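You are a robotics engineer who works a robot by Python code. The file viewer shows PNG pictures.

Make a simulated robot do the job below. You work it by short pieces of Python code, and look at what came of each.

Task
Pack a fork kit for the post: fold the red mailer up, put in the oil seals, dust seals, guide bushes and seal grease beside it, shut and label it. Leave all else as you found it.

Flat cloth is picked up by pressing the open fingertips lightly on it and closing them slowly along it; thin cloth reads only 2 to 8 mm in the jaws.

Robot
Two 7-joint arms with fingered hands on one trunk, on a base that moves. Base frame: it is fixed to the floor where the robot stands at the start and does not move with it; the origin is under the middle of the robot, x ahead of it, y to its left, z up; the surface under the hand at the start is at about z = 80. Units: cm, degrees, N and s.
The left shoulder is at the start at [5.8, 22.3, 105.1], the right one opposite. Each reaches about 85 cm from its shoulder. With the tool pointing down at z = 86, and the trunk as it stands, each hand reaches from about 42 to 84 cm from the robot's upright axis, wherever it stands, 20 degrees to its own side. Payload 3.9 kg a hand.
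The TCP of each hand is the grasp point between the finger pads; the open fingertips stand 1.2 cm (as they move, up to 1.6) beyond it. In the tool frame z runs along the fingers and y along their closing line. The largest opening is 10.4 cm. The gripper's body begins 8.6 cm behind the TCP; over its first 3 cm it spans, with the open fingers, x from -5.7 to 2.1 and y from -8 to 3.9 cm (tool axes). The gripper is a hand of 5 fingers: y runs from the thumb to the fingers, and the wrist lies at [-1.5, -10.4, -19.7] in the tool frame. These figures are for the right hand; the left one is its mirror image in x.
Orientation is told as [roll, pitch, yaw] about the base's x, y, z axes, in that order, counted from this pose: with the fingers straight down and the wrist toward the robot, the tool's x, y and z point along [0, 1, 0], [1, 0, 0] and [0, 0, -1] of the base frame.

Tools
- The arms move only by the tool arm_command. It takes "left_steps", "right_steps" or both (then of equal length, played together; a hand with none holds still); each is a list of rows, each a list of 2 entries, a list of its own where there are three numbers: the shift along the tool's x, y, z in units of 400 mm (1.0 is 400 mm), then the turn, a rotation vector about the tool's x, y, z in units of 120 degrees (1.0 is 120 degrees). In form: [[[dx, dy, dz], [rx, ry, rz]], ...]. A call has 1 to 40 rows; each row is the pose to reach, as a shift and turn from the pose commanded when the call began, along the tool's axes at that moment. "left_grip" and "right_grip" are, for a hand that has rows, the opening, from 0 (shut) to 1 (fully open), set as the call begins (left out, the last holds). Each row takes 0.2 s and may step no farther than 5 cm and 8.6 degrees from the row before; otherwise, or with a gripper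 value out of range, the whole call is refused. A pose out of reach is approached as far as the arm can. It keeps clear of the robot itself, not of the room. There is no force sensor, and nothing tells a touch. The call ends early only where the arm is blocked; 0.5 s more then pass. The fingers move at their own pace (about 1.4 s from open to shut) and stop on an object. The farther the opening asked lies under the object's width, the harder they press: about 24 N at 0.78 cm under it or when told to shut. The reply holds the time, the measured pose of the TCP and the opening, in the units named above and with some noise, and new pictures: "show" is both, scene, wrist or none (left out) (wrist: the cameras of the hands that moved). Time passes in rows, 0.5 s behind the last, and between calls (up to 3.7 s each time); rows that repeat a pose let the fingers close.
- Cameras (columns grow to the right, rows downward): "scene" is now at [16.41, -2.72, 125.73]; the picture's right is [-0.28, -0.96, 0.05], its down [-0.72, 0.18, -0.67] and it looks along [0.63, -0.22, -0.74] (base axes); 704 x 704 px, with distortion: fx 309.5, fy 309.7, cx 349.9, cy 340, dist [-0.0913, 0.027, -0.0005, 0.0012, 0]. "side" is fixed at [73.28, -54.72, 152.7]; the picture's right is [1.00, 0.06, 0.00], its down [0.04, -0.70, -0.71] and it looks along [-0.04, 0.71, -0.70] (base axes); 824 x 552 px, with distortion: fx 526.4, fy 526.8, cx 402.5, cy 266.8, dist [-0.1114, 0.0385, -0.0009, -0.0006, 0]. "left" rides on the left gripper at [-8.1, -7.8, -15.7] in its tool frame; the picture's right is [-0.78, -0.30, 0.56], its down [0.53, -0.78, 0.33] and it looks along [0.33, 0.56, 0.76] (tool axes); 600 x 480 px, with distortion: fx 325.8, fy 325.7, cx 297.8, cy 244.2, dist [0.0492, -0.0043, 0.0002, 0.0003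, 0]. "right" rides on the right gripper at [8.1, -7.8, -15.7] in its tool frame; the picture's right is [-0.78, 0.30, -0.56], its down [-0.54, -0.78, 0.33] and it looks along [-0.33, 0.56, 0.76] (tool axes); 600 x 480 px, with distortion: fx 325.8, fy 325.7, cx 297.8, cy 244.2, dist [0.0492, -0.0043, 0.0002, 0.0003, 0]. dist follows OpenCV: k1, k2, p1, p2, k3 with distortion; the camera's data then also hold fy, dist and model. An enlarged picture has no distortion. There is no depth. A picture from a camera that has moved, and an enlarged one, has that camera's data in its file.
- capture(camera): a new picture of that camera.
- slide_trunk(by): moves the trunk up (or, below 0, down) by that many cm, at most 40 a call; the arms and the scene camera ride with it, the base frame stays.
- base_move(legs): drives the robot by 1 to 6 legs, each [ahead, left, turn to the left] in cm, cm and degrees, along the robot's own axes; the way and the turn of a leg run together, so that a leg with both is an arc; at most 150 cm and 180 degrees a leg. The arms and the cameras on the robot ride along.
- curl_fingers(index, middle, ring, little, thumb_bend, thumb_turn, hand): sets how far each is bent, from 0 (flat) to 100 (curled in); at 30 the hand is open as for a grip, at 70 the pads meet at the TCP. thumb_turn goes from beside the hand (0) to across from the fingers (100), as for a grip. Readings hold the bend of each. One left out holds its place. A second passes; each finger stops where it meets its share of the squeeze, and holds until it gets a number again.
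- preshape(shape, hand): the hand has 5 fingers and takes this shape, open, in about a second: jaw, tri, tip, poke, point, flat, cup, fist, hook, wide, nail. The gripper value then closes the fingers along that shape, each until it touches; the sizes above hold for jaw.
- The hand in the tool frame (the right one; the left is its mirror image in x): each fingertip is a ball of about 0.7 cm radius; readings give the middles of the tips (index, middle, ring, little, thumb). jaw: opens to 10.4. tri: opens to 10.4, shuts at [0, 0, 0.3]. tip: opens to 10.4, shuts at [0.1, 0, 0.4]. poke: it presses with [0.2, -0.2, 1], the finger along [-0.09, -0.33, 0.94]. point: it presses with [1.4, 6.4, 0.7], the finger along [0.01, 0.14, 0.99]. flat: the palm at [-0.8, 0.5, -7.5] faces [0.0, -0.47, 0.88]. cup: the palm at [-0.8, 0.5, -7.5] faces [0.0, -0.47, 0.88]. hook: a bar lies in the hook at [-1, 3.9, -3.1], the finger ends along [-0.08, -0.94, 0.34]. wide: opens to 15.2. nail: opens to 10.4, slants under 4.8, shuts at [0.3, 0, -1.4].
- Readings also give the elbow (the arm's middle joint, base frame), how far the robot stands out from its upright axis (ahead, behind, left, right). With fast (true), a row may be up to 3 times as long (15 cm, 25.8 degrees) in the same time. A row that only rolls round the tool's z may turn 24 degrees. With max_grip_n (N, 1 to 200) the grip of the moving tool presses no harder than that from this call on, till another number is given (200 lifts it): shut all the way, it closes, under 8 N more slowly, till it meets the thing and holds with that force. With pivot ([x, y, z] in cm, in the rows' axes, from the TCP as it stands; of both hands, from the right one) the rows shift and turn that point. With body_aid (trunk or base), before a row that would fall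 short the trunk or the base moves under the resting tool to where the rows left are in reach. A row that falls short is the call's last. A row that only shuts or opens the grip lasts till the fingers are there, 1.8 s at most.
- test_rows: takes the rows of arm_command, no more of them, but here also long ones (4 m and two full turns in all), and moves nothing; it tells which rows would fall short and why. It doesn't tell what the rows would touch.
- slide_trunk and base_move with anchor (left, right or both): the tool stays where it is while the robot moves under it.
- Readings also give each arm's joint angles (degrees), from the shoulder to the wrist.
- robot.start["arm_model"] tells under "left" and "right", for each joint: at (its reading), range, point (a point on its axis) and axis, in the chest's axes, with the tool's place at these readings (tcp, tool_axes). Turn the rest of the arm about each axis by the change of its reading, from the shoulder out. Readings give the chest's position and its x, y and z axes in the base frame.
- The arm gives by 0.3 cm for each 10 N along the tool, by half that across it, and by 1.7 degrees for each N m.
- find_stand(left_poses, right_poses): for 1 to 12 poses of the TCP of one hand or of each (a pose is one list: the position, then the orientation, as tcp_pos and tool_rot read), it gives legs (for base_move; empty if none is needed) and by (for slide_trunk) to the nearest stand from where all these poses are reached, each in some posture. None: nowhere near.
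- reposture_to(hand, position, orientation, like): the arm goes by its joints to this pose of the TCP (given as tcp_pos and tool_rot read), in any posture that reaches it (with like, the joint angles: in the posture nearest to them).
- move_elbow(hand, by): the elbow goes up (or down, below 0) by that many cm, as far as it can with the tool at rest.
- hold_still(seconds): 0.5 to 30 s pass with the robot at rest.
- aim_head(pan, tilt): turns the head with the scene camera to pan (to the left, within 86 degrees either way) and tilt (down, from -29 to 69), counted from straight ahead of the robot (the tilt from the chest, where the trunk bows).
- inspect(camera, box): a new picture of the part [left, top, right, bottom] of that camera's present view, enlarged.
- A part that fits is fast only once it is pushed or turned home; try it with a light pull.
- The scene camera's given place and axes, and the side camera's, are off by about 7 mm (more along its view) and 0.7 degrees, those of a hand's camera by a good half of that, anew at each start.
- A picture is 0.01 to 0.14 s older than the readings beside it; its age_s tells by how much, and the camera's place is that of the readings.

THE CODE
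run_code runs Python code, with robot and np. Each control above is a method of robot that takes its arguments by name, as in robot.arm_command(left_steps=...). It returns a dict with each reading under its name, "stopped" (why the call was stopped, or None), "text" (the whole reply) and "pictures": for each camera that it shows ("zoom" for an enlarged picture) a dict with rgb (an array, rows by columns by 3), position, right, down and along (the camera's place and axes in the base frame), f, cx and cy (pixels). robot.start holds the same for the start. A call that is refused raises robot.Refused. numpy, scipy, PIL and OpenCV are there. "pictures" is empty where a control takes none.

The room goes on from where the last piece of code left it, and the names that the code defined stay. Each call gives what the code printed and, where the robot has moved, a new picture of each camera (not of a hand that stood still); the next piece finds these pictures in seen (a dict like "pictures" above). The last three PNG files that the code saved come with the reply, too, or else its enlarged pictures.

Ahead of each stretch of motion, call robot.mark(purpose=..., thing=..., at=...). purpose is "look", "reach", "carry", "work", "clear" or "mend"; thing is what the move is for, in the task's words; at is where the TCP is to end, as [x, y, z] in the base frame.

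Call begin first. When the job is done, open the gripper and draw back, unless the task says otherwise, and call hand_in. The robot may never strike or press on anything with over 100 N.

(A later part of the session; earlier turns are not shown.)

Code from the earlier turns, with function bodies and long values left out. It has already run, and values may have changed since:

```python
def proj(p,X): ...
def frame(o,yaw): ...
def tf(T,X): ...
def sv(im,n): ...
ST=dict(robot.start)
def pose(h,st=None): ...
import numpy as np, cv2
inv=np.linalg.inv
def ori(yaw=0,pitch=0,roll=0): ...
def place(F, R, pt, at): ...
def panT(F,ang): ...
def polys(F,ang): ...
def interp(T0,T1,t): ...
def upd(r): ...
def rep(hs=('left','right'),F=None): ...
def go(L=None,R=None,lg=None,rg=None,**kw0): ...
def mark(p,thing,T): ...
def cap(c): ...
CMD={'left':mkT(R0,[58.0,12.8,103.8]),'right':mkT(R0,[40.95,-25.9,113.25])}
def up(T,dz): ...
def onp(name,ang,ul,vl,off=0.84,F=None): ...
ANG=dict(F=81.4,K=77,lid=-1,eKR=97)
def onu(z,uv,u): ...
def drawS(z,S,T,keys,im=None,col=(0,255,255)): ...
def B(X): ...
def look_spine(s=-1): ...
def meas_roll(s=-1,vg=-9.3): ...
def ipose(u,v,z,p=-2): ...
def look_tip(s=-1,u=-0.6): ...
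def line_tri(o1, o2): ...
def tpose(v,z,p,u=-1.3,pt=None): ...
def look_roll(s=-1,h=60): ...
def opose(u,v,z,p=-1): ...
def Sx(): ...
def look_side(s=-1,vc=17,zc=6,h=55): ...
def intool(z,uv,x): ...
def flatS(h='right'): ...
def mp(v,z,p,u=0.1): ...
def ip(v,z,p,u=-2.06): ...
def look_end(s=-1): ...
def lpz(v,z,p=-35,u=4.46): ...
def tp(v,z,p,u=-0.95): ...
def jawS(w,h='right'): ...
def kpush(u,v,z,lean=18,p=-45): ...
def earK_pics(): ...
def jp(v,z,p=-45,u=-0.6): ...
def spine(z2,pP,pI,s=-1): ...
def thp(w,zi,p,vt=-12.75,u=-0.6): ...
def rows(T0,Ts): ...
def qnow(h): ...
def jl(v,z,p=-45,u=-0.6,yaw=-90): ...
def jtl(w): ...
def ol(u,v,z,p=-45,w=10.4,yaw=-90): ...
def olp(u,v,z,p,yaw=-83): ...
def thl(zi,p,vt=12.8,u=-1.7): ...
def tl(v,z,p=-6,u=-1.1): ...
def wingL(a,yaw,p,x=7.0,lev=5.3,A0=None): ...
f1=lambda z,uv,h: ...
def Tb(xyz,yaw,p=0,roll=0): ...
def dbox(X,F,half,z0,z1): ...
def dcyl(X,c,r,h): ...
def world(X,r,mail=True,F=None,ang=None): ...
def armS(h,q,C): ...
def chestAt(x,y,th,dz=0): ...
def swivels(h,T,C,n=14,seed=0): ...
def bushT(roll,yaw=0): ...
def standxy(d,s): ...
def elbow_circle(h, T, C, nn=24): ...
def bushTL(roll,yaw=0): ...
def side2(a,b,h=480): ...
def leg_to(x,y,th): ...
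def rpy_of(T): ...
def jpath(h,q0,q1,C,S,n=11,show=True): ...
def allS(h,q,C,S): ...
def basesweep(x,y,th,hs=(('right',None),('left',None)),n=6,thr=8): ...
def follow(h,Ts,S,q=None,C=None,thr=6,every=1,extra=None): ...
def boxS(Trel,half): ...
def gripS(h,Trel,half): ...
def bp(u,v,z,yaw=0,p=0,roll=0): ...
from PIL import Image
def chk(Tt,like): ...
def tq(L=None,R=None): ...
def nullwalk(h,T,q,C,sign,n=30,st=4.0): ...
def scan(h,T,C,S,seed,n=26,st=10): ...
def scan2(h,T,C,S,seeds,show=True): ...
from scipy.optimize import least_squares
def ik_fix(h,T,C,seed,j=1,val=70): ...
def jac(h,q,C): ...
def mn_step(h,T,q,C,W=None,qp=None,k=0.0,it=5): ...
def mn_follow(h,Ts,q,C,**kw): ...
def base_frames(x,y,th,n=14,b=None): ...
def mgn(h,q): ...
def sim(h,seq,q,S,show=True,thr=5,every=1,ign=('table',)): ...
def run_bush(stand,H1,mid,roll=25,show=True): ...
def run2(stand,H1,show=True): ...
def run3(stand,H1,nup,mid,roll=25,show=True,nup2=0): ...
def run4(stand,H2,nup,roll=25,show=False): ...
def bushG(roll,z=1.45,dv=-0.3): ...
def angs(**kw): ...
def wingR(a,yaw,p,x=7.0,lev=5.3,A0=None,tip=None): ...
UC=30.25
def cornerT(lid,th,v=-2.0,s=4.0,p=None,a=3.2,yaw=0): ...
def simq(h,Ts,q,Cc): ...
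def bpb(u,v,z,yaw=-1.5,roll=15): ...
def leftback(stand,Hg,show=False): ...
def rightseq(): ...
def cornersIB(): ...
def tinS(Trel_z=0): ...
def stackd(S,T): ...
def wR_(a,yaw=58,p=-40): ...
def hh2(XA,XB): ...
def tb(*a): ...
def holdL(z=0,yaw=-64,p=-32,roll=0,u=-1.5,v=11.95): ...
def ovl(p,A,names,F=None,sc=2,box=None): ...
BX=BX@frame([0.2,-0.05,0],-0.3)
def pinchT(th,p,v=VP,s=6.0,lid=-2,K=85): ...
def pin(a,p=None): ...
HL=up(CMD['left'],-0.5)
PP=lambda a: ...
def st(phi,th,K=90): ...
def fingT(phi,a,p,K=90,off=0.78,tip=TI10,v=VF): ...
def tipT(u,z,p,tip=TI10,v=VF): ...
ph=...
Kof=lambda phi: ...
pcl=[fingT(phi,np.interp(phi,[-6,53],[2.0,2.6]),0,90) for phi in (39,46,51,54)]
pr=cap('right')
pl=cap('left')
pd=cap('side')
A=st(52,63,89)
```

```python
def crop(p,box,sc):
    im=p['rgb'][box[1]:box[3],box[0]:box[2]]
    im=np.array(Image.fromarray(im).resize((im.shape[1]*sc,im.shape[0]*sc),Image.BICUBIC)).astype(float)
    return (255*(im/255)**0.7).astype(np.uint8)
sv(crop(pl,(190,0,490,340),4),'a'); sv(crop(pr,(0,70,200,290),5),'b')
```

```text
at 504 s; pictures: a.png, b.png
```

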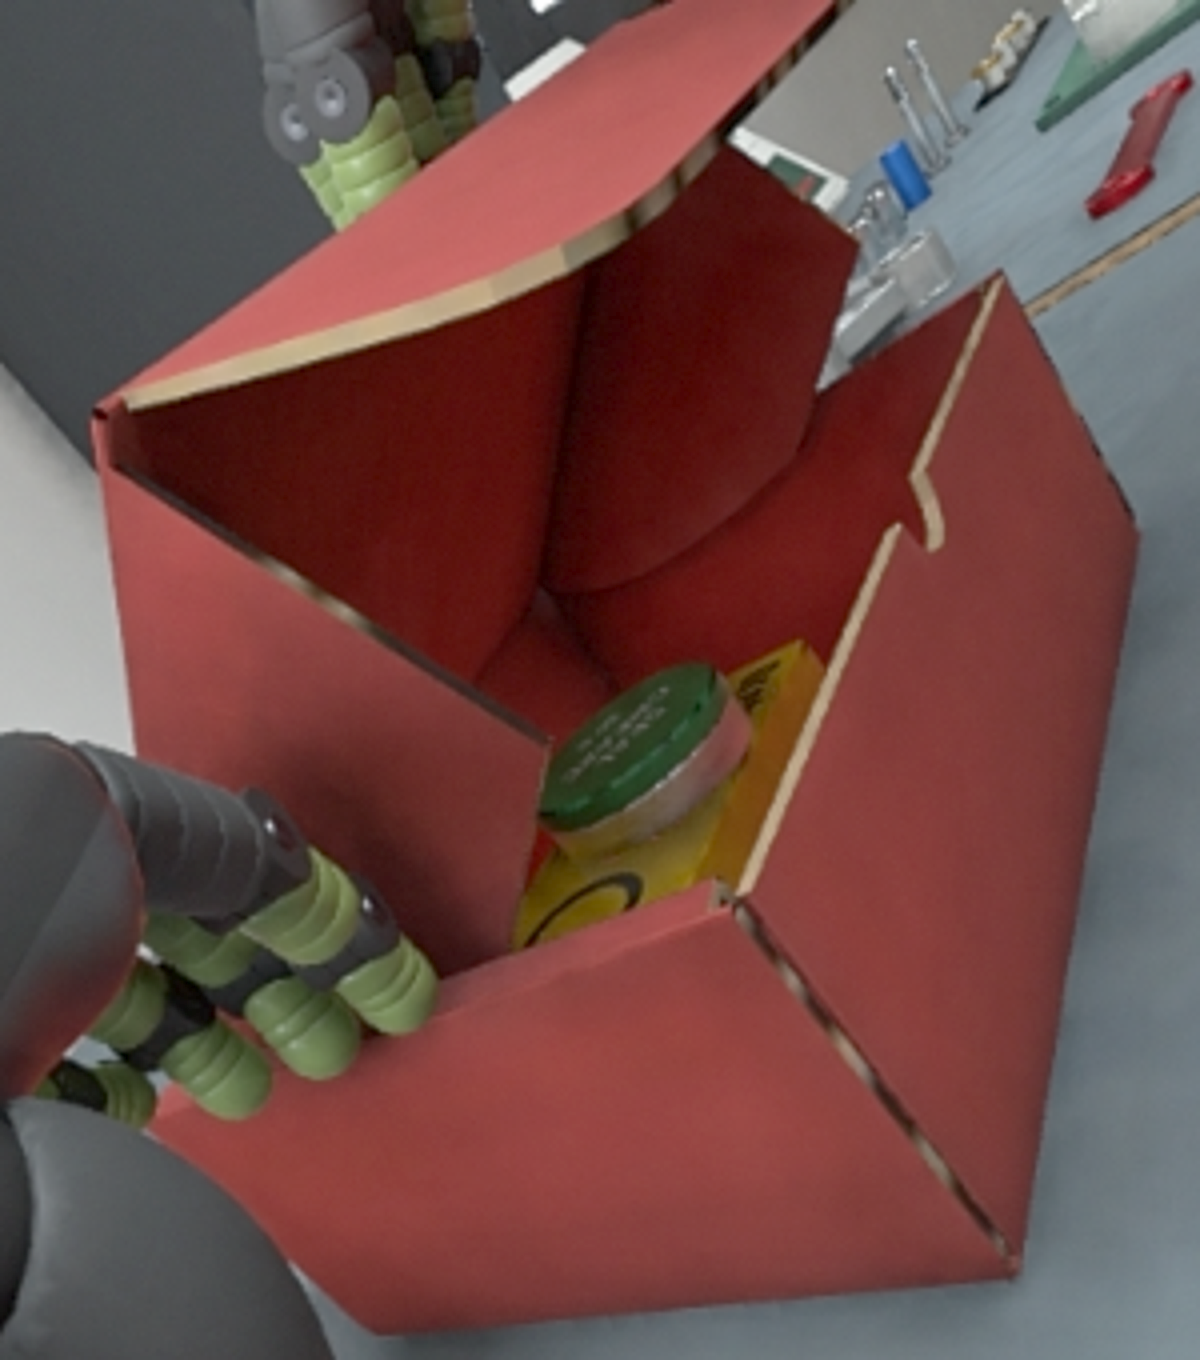

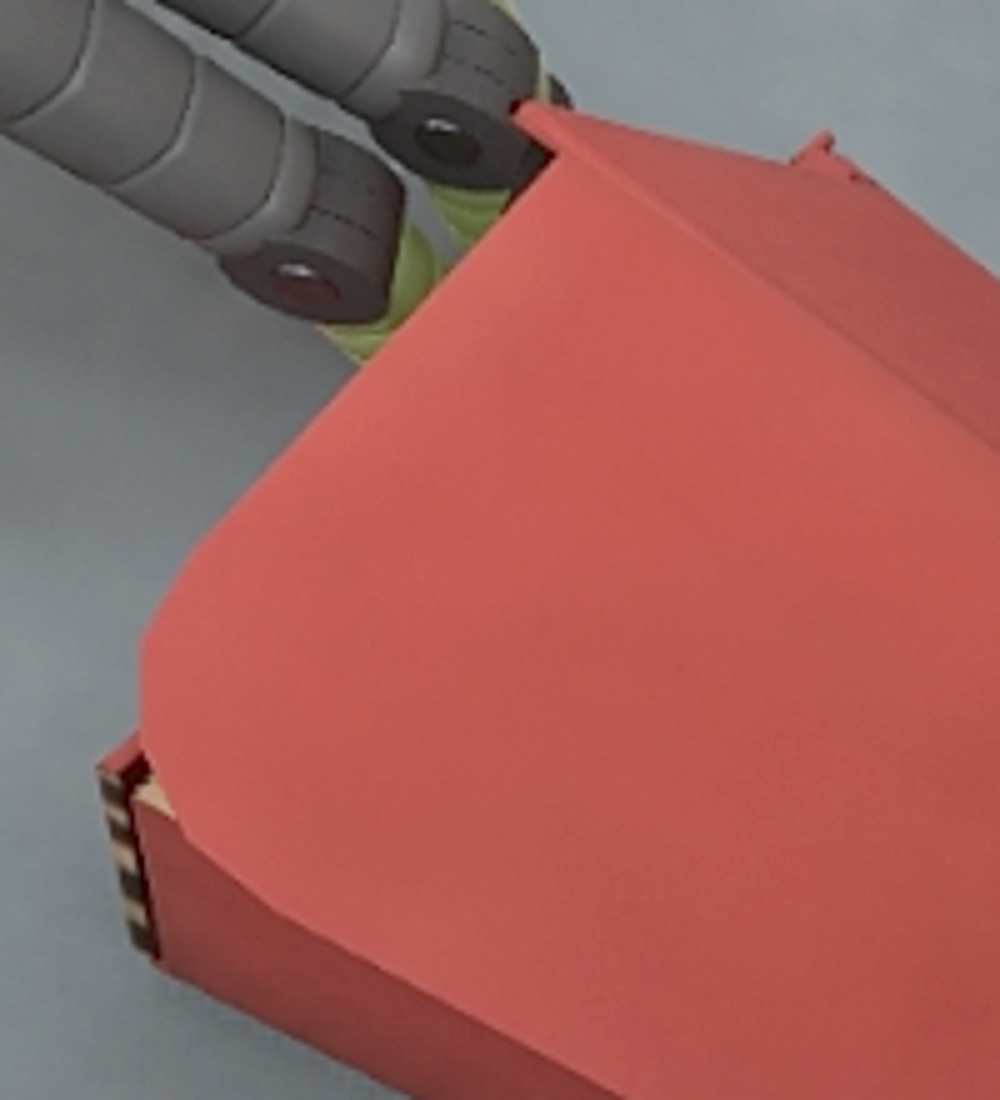

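```python
def c2p(box,sc): return lambda x,y: (box[0]+(x+0.5)/sc-0.5,box[1]+(y+0.5)/sc-0.5)
def fitpts(picks,A0,free,F0=None,prior=None,fixbox=False):
    F0=BX if F0 is None else F0
    cams=list({id(p):p for p,_,_ in picks}.values()); ci={id(p):i for i,p in enumerate(cams)}
    def unpack(x):
        F=F0@frame([x[0],x[1],0],x[2]); A=dict(A0)
        for i,k in enumerate(free): A[k]=A0[k]+x[3+i]
        return F,A,x[3+len(free):].reshape(-1,3)
    def res(x,det=False):
        F,A,off=unpack(x); PLS=polys(F,A); o=[]
        for p,ref,uv in picks:
            X=PLS[ref[0]][ref[1]] if isinstance(ref[0],str) else tf(F,np.array(ref,float))
            o+=list(proj(p,X+off[ci[id(p)]])[0]-np.array(uv))
        if det: return np.array(o).reshape(-1,2)
        o+=list(off.ravel()/0.12); o+=list(x[:3]*(50 if fixbox else 0.05))
        for i,k in enumerate(free): o.append(x[3+i]/((prior or {}).get(k,20)))
        return np.array(o)
    s=least_squares(res,np.zeros(3+len(free)+3*len(cams)),loss='soft_l1',f_scale=1.5)
    F,A,off=unpack(s.x); print('d',s.x[:3].round(2),{k:round(float(A[k]),1) for k in free},'phi',round(A['lid']+A['K']-90,1),'off',off.round(2).tolist()); print(res(s.x,True).round(1).tolist())
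    return F,A
a=c2p((190,0),4); b=c2p((0,70),5)
picks=[(pl,('F',2),a(742,896)),(pl,('F',3),a(997,278)),(pl,(-7.72,12.13,0.02),a(1016,1278)),(pl,(7.72,12.13,0.02),a(378,1334)),(pl,(-7.72,12.13,8.0),a(731,908)),(pl,(-7.78,-12.0,0.02),a(1139,530)),
(pl,('wL',6),a(549,741)),(pl,('wL',7),a(114,463)),(pl,('wR',6),a(857,242)),(pl,('wR',5),a(799,452)),(pl,('tuck',1),a(128,400)),(pl,('tuck',2),a(490,291)),
(pr,('tuck',1),b(556,150)),(pr,('tuck',2),b(195,553)),(pr,('tuck',4),b(274,909)),(pr,('F',2),b(138,791)),(pr,(-7.72,12.13,8.0),b(99,768)),(pr,(-7.8,11.74,0.02),b(157,960))]
Fn,An=fitpts(picks,st(48,62,90),['K','lid','tuck','F','wL','wR'],prior={'K':2,'F':2,'wL':3,'wR':3})
sv(ovl(pl,An,['tuck','lid','F','PL','wR','wL'],F=Fn,sc=2),'a'); sv(ovl(pr,An,['tuck','lid','F'],F=Fn,sc=2),'b'); sv(ovl(pd,An,['tuck','lid','F','SR','wR','K'],F=Fn,sc=4,box=(200,250,400,470)),'c')
```

```text
d [-0.42  0.02 -1.6 ] {'K': 92.0, 'lid': 46.3, 'tuck': 61.7, 'F': 89.6, 'wL': 90.5, 'wR': 91.0} phi 48.4 off [[0.04, -0.16, 0.13], [-0.04, 0.16, -0.01]]
[[1.0, -1.2], [-0.2, 1.3], [2.1, -0.6], [0.6, 1.2], [-0.4, -2.1], [0.7, 2.0], [0.7, 0.3], [-0.6, -0.9], [1.4, -0.1], [-0.2, 0.5], [-0.8, 0.9], [-12.3, 1.1], [3.8, -0.0], [-1.5, 3.7], [-1.0, -0.4], [-0.1, -1.4], [0.8, -1.9], [1.2, 3.3]]
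at 504 s; pictures: a.png, b.png, c.png
```

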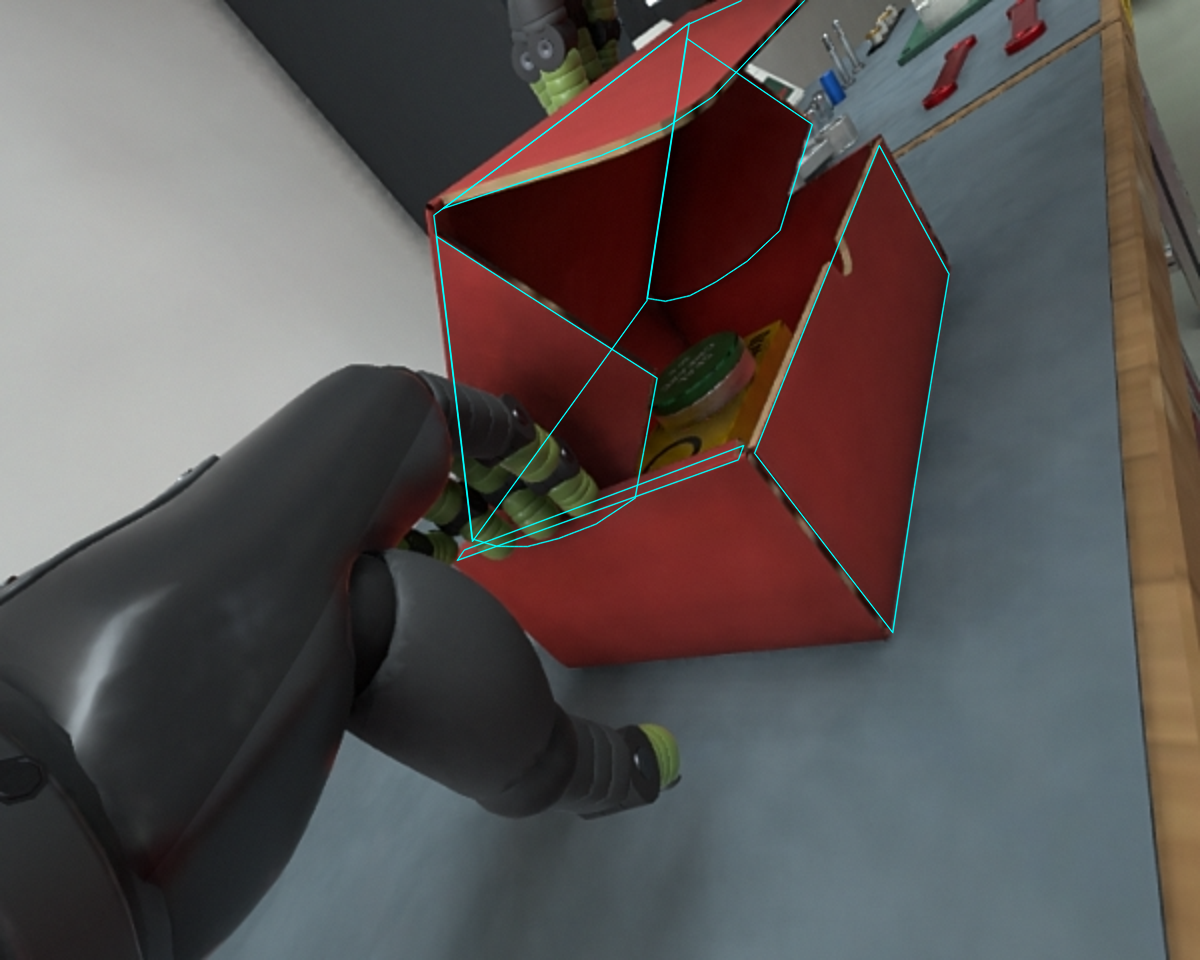

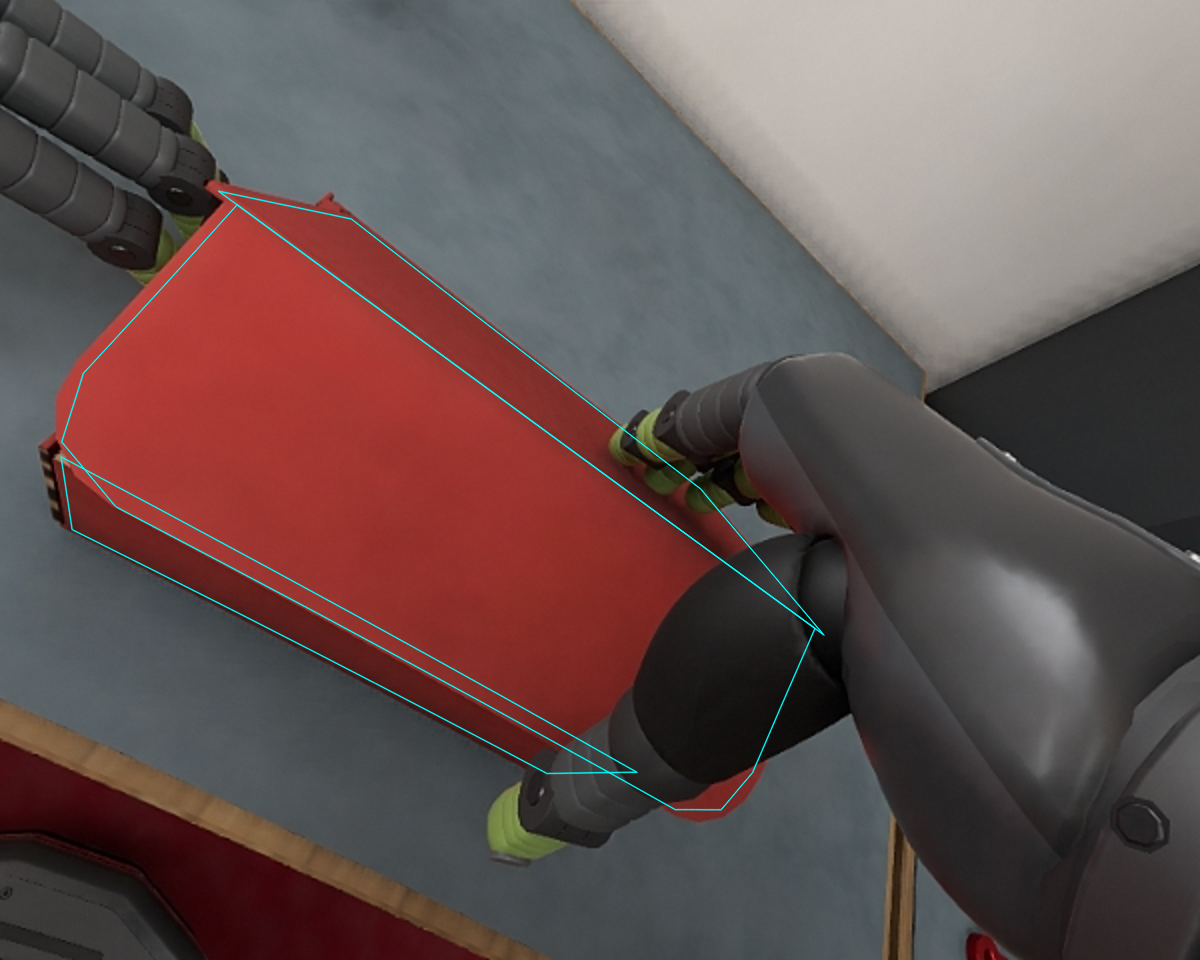

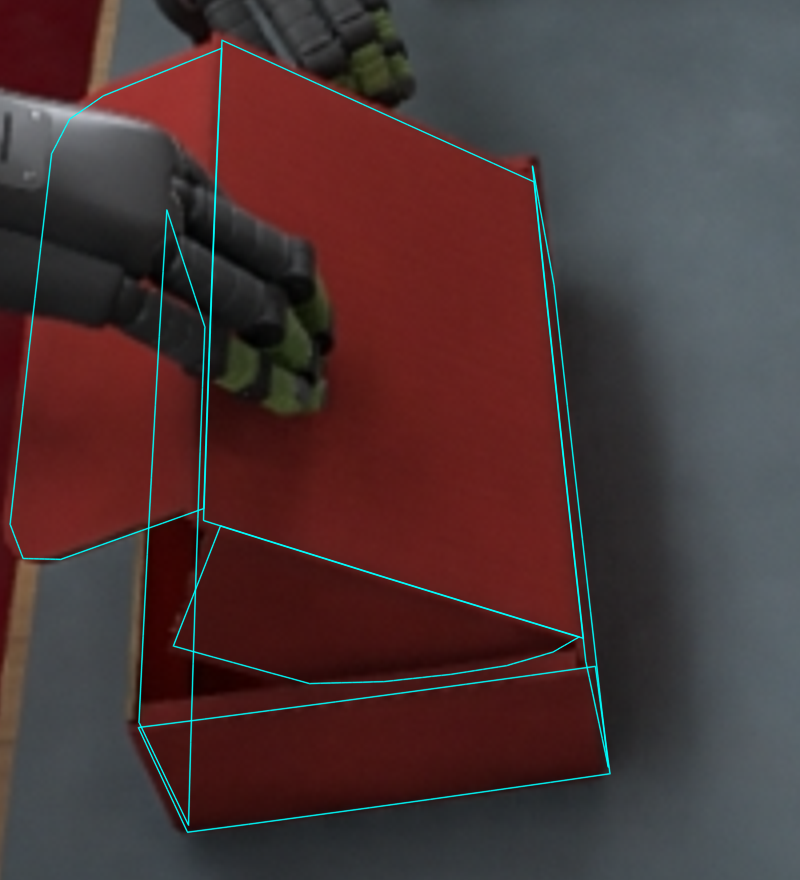

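```python
BX=Fn@frame([0,0,0],-0.2); ANG.update(An)
def st(phi,th,K=91): return angs(K=K,lid=phi+90-K,tuck=th)
def lidco(X,A,name='lid'):
    T=panT(BX,A)[name]; p=tf(inv(T),X); return np.c_[p[:,0]-UC,p[:,1],-p[:,2]]
tw=tf(pose('right'),np.array(ST['right_fingertips'],float))
print(lidco(tw[:3],ANG).round(2))
VT=-2.7
def FP(w): return np.array([0,w/2+0.68,0.42])
def THP(w): return np.array([0,-(w/2+0.78),0.32])
def corner(phi,th,a=3.3,s=5.3,K=91,offf=0.72,offt=0.8):
    A=st(phi,th,K)
    Xt=onp('tuck',A,UC+s,VT,offt); Xf=onp('lid',A,UC-a,VT,offf)
    d=Xf-Xt; w=np.linalg.norm(d)-1.46; pp=-np.degrees(np.arctan2(d[2],d[0]))-np.degrees(0.1/np.linalg.norm(d))
    return place(BX,ori(0,pp),FP(w),Xf),w,pp,A
for th in (62,75,90,104):
    T,w,pp,A=corner(55,th); print(th,round(w,2),round(pp,1),tf(inv(BX),T[:3,3]).round(2),'tip',onp('tuck',A,UC+7.3,0,0.11).round(2))
```

```text
[[-3.25 -2.2   0.56]
 [-3.44 -3.94  0.45]
 [-3.15 -5.44  0.67]]
62 6.89 -3.8 [-5.52 -2.7  15.33] tip [-11.19   0.    13.21]
75 6.54 -12.2 [-5.33 -2.7  14.76] tip [-10.31   0.    11.78]
90 6.02 -22.0 [-4.96 -2.7  14.19] tip [-8.93  0.   10.44]
104 5.44 -31.6 [-4.49 -2.7  13.76] tip [-7.37  0.    9.54]
at 504 s; pictures: none, as the robot has not moved
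```

```python
CMD['right']=pose('right')
HL2=up(HL,-0.45)
Xf=onp('lid',st(55,62),UC-3.3,VT,0.55)
T1=place(BX,ori(0,-1),np.array([0,5.88,0.35]),Xf)
c0=CMD['right']
mark('work','lid of the mailer',T1)
r=go([HL2]*3,[c0,interp(c0,T1,0.6),T1]); 
T2,w,pp,A=corner(55,64,offf=0.55); print(w,pp)
mark('work','tuck flap of the mailer',corner(55,104,offf=0.55)[0])
r=go([HL2]*2,[T2,T2],rg=w/10.4); rep(); HL=HL2
pr=cap('right'); pl=cap('left'); pd=cap('side')
sv(ovl(pl,A,['tuck','lid','F','PL','wR','wL'],sc=2),'a'); sv(ovl(pr,A,['tuck','lid','F'],sc=2),'b')
tw=tf(pose('right'),np.array(ST['right_fingertips'],float)); print(lidco(tw[:3],A).round(2),lidco(tw[4:],A,'tuck').round(2))
```

```text
6.738788943996217 -4.18042869598333
left tcp [47.26  6.47 86.49] box [-2.72 15.28  6.46] rpy [  0.5 -33.5 -62.5] dev [ 0.04 -0.16  0.94] 1.6 deg open 6.94 jaw
   q [49.5, 54.6, -91.1, 92.3, 8.5, 19.0, 46.0] tips(box) [[-1.61, 11.79, 8.43], [-0.03, 12.59, 8.48], [1.37, 13.48, 8.82], [2.38, 14.7, 9.88], [-4.33, 18.34, 3.81]]
right tcp [ 48.75 -11.89  95.39] box [-5.56 -2.92 15.36] rpy [-0.2 -3.9 -0.2] dev [-0.02 -0.22  0.19] 0.4 deg open 8.74 jaw
   q [30.1, 19.4, -53.5, 121.9, 2.4, -99.9, 56.3] tips(box) [[-0.74, -2.34, 15.1], [-0.34, -4.06, 15.32], [-0.55, -5.66, 15.65], [-0.81, -7.23, 17.32], [-9.84, -2.89, 14.77]]
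[[-3.87 -2.34  1.01]
 [-4.07 -4.06  1.42]
 [-3.71 -5.66  1.58]] [[ 5.35 -2.89  1.08]]
at 506 s; pictures: scene, right, side, a.png, b.png
```

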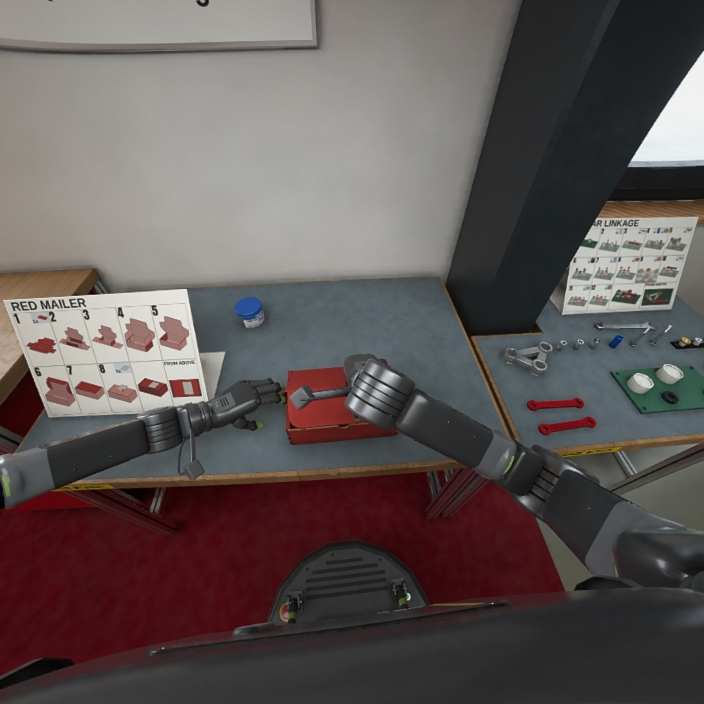

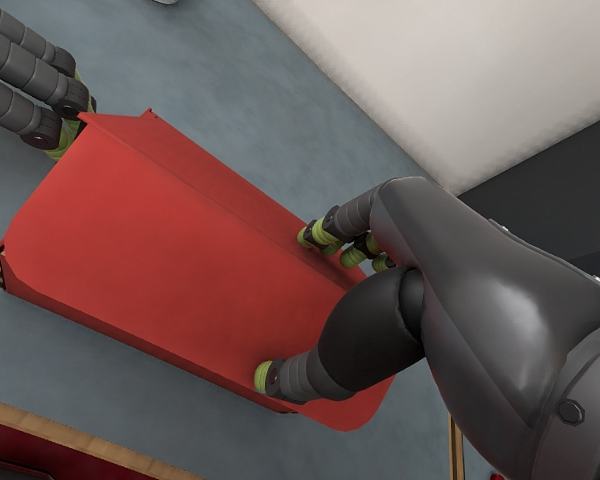

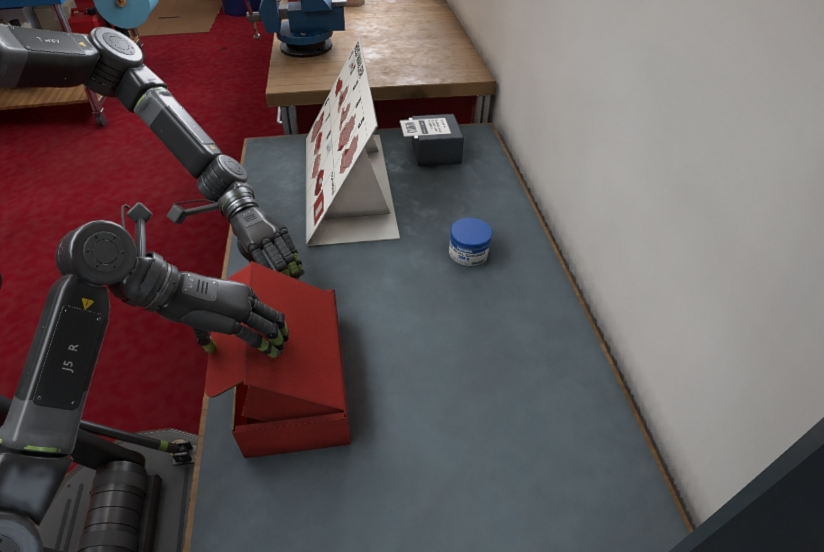

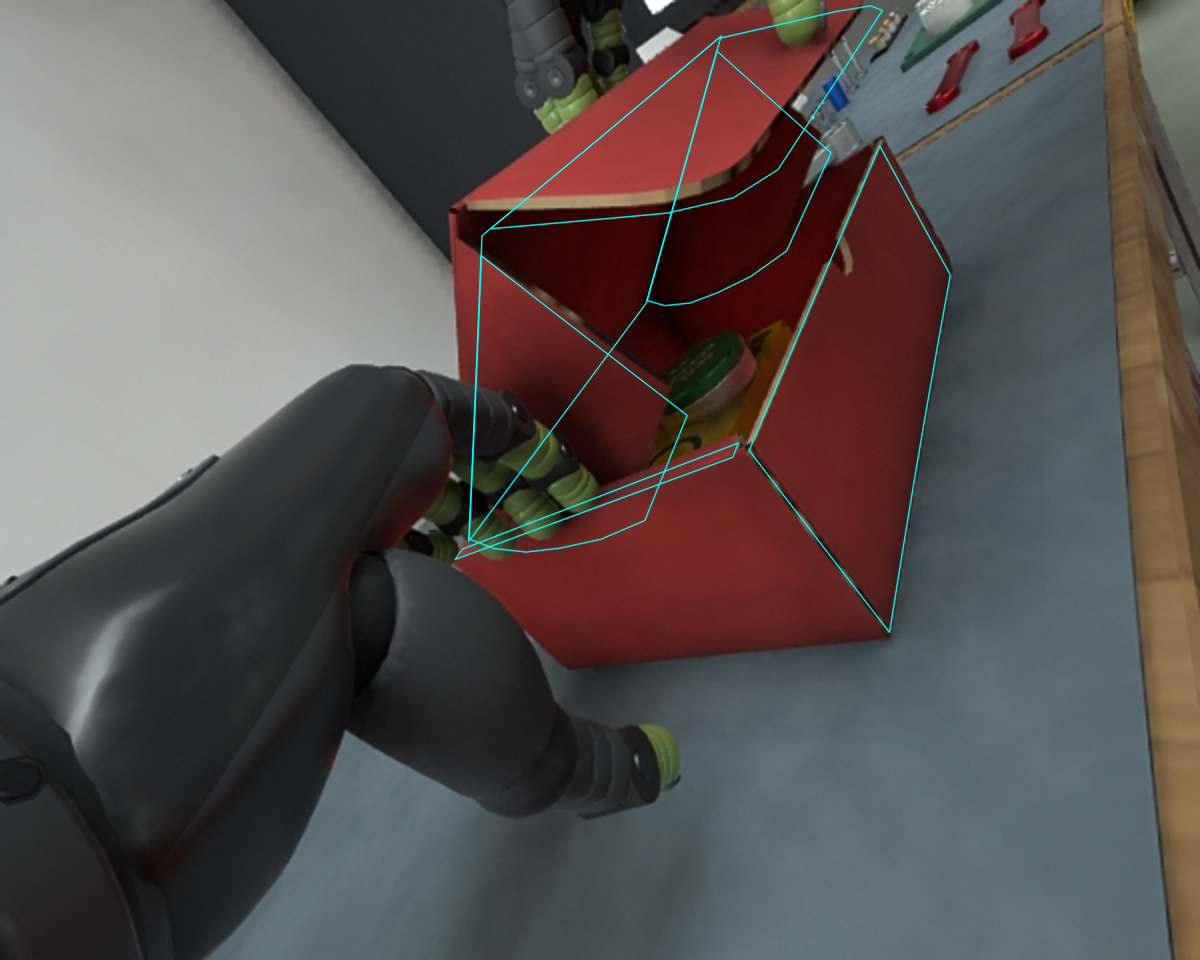

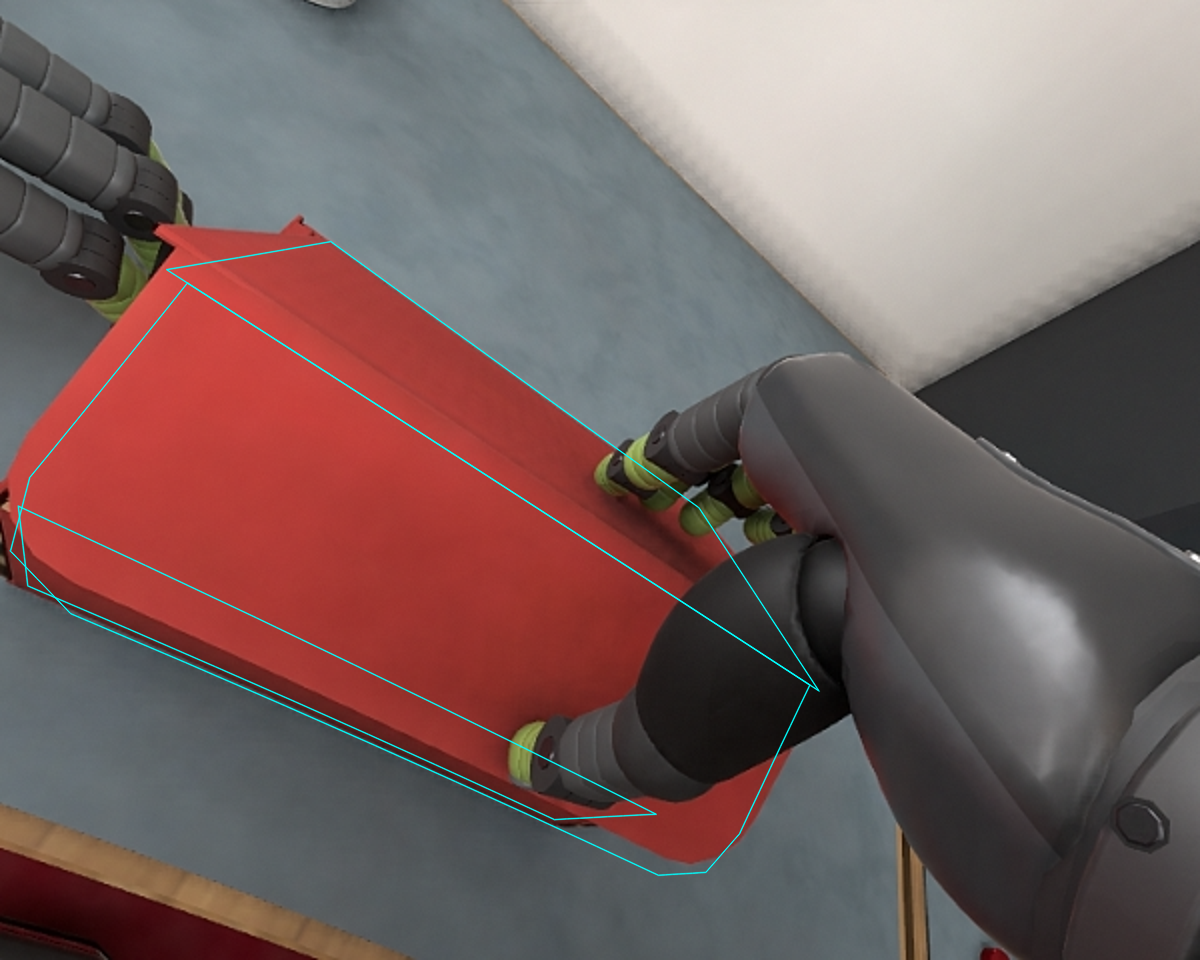

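```python
r=robot.capture(camera='right'); print([k for k in r.keys()]); print(r['text'][:900])
```

```text
['stopped', 'text', 'taken', 'pictures']
taken
at 506 s; pictures: none, as the robot has not moved
```

```python
r=robot.hold_still(seconds=0.5); upd(r); rep(); print(ST['right_bend'],ST['right_fingertips'])
pr=cap('right'); pl=cap('left'); pd=cap('side')
sv(crop(pl,(190,0,490,340),4),'a'); sv(crop(pr,(0,90,400,450),3),'b')
```

```text
left tcp [47.37  6.65 86.46] box [-2.58 15.43  6.43] rpy [  0.3 -33.7 -62.6] dev [ 0.19 -0.01  0.91] 1.7 deg open 6.99 jaw
   q [49.1, 54.5, -90.9, 91.9, 8.6, 19.4, 45.8] tips(box) [[-1.45, 11.77, 8.5], [0.04, 12.77, 8.35], [1.51, 13.62, 8.79], [2.53, 14.84, 9.85], [-4.17, 18.48, 3.77]]
right tcp [ 48.63 -11.8   95.18] box [-5.66 -2.81 15.15] rpy [-0.2 -3.9 -0.2] dev [-0.11 -0.11 -0.02] 0.4 deg open 8.74 jaw
   q [29.8, 19.6, -53.6, 121.7, 2.1, -99.5, 56.5] tips(box) [[-0.93, -2.38, 14.9], [-0.44, -3.95, 15.11], [-0.75, -5.51, 15.59], [-0.91, -7.12, 17.11], [-9.85, -2.83, 14.51]]
[36.0, 35.0, 38.0, 39.0, 40.0, 99.0] [[0.45, 4.7, 0.57], [-1.12, 5.21, 0.4], [-2.69, 4.94, -0.09], [-4.3, 4.89, -1.62], [-0.04, -4.23, 0.35]]
at 506 s; pictures: scene, side, a.png, b.png
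```

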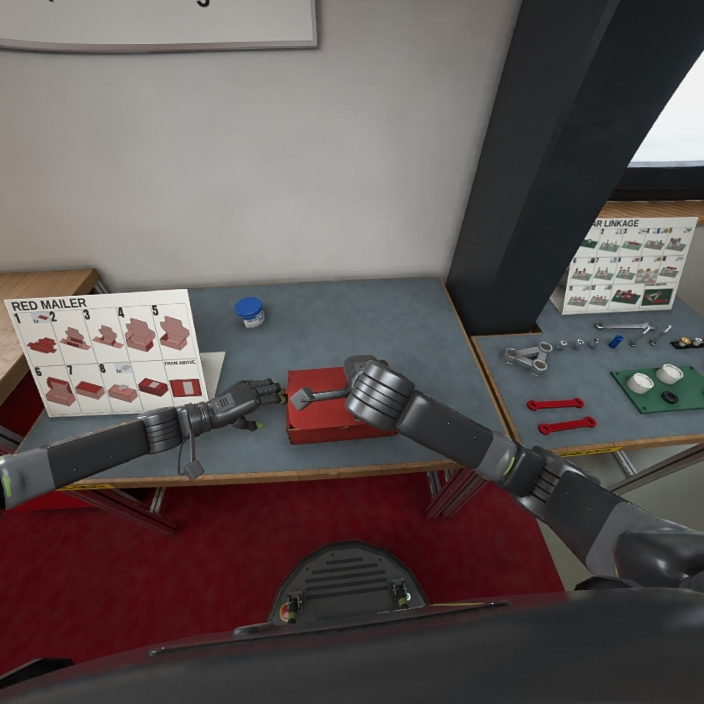

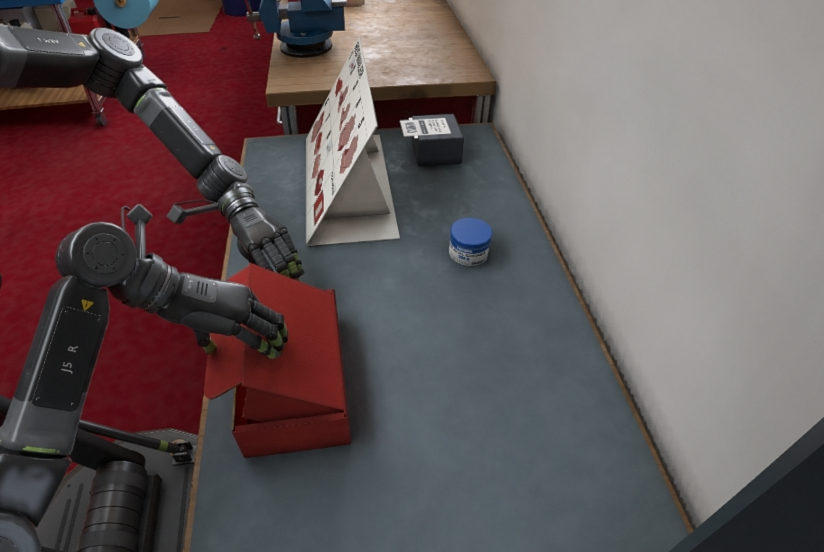

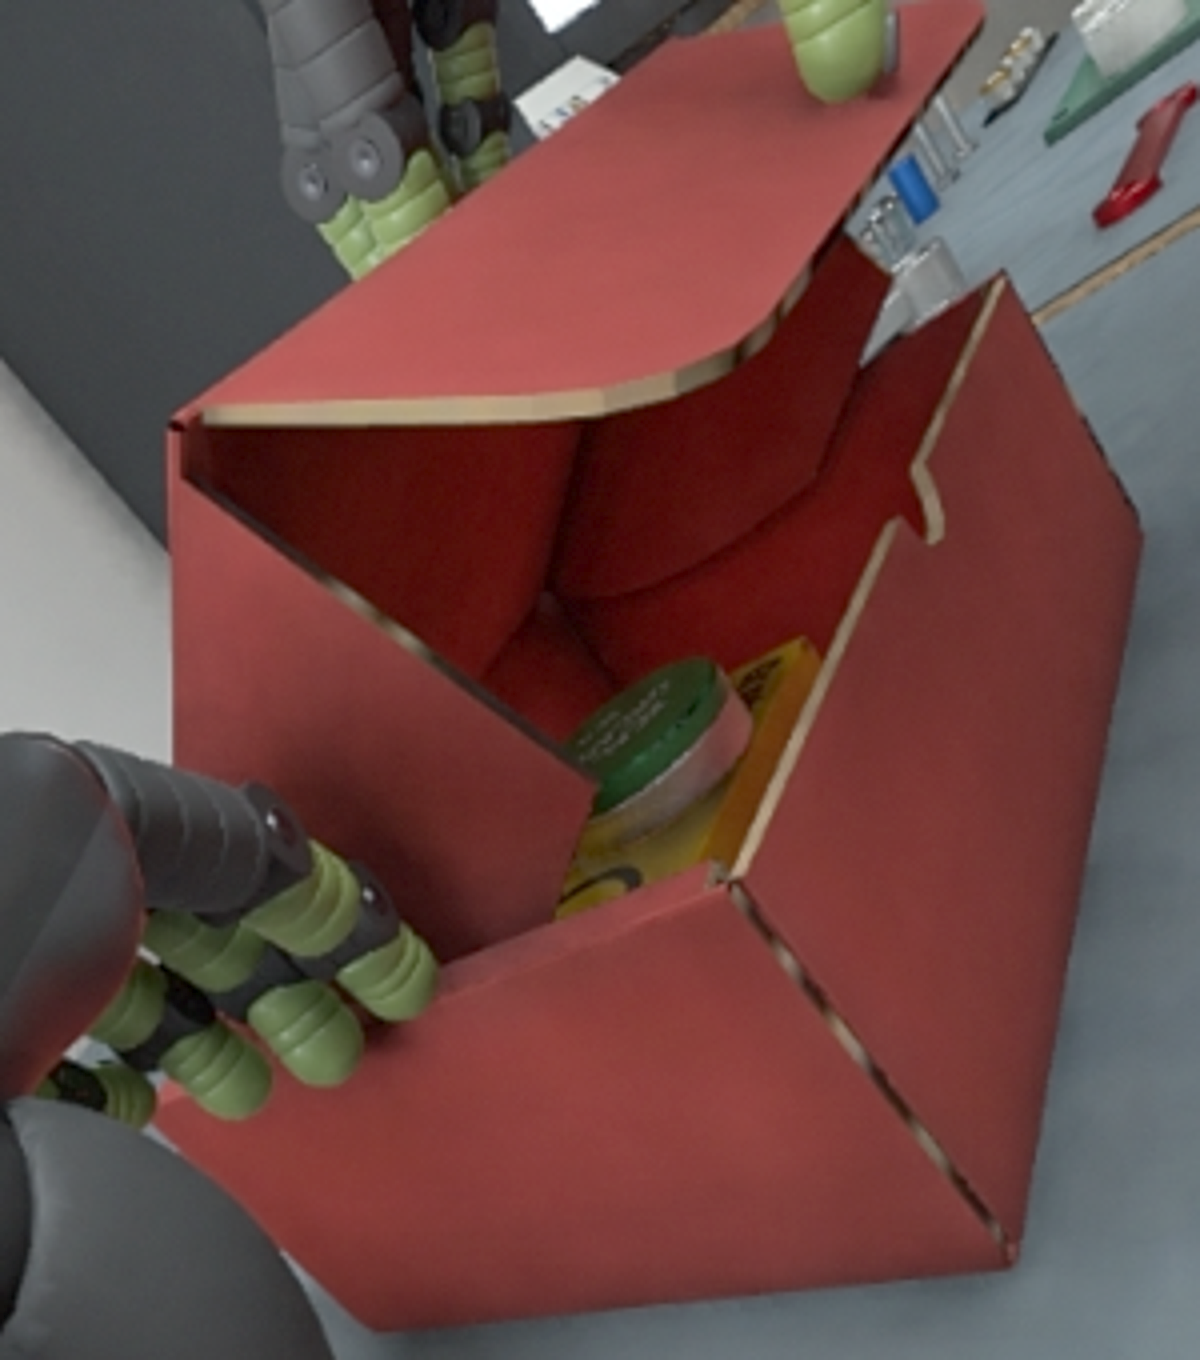

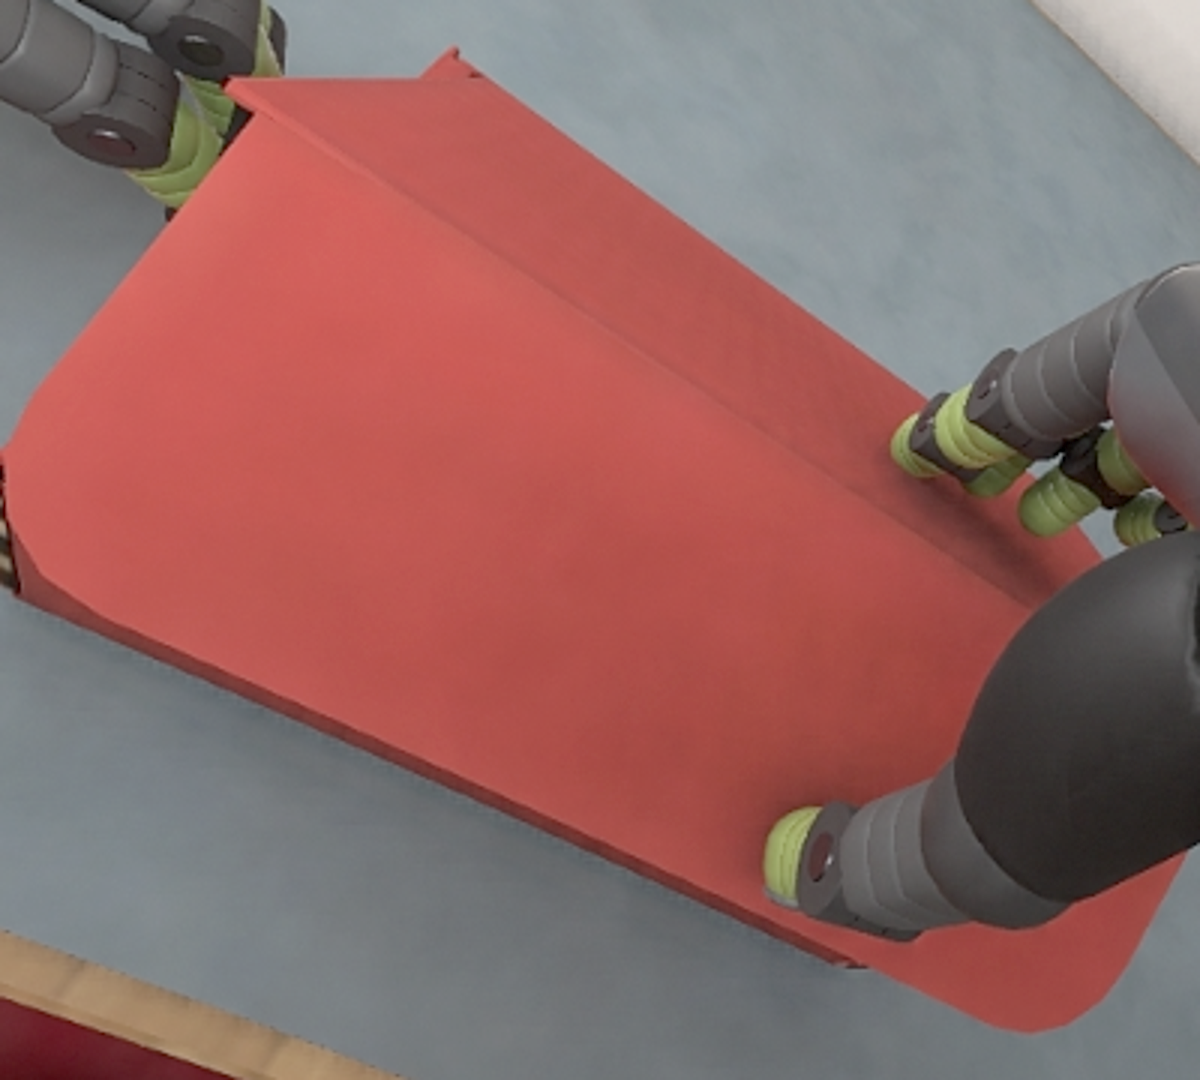

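```python
a=c2p((190,0),4); b=c2p((0,90),3)
picks=[(pl,('F',2),a(736,876)),(pl,('F',3),a(1000,278)),(pl,(-7.72,12.13,0.02),a(1014,1268)),(pl,(7.72,12.13,0.02),a(378,1331)),(pl,(-7.78,-12.0,0.02),a(1142,532)),
(pl,('wL',6),a(598,783)),(pl,('wL',7),a(186,477)),(pl,('wR',6),a(890,274)),(pl,('wR',5),a(817,475)),(pl,('tuck',1),a(200,416)),(pl,('tuck',4),a(800,285)),(pl,('tuck',6),a(984,8)),
(pr,('tuck',1),b(254,113)),(pr,('tuck',4),b(103,617)),(pr,('tuck',5),b(1000,1027)),(pr,(-7.8,11.74,0.02),b(20,596))]
Fn,An=fitpts(picks,st(52,66,91),['K','lid','tuck','F','wL','wR'],prior={'K':1.5,'F':2,'wL':3,'wR':3})
sv(ovl(pl,An,['tuck','lid','F','PL','wR','wL'],F=Fn,sc=2),'a'); sv(ovl(pr,An,['tuck','lid','F'],F=Fn,sc=2),'b')
BXo=BX; BX=Fn
tw=tf(pose('right'),np.array(ST['right_fingertips'],float)); print(lidco(tw[:3],An).round(2),lidco(tw[4:],An,'tuck').round(2))
```

```text
d [0.01 0.07 0.18] {'K': 92.1, 'lid': 51.9, 'tuck': 65.0, 'F': 89.3, 'wL': 91.2, 'wR': 88.4} phi 54.0 off [[0.02, -0.12, 0.08], [-0.02, 0.12, 0.1]]
[[-0.1, -0.8], [-0.4, -0.1], [1.0, -0.2], [-1.0, 1.4], [0.7, 0.8], [2.3, 0.8], [-0.2, -1.5], [2.8, 0.5], [-0.3, 0.6], [0.8, -0.0], [-5.0, 1.5], [-2.9, -5.5], [5.6, -0.8], [-3.4, 0.9], [-1.2, -0.5], [2.6, 0.9]]
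[[-3.92 -2.45  0.63]
 [-4.19 -4.02  1.08]
 [-3.66 -5.59  1.28]] [[ 5.61 -2.88  0.69]]
at 506 s; pictures: a.png, b.png
```

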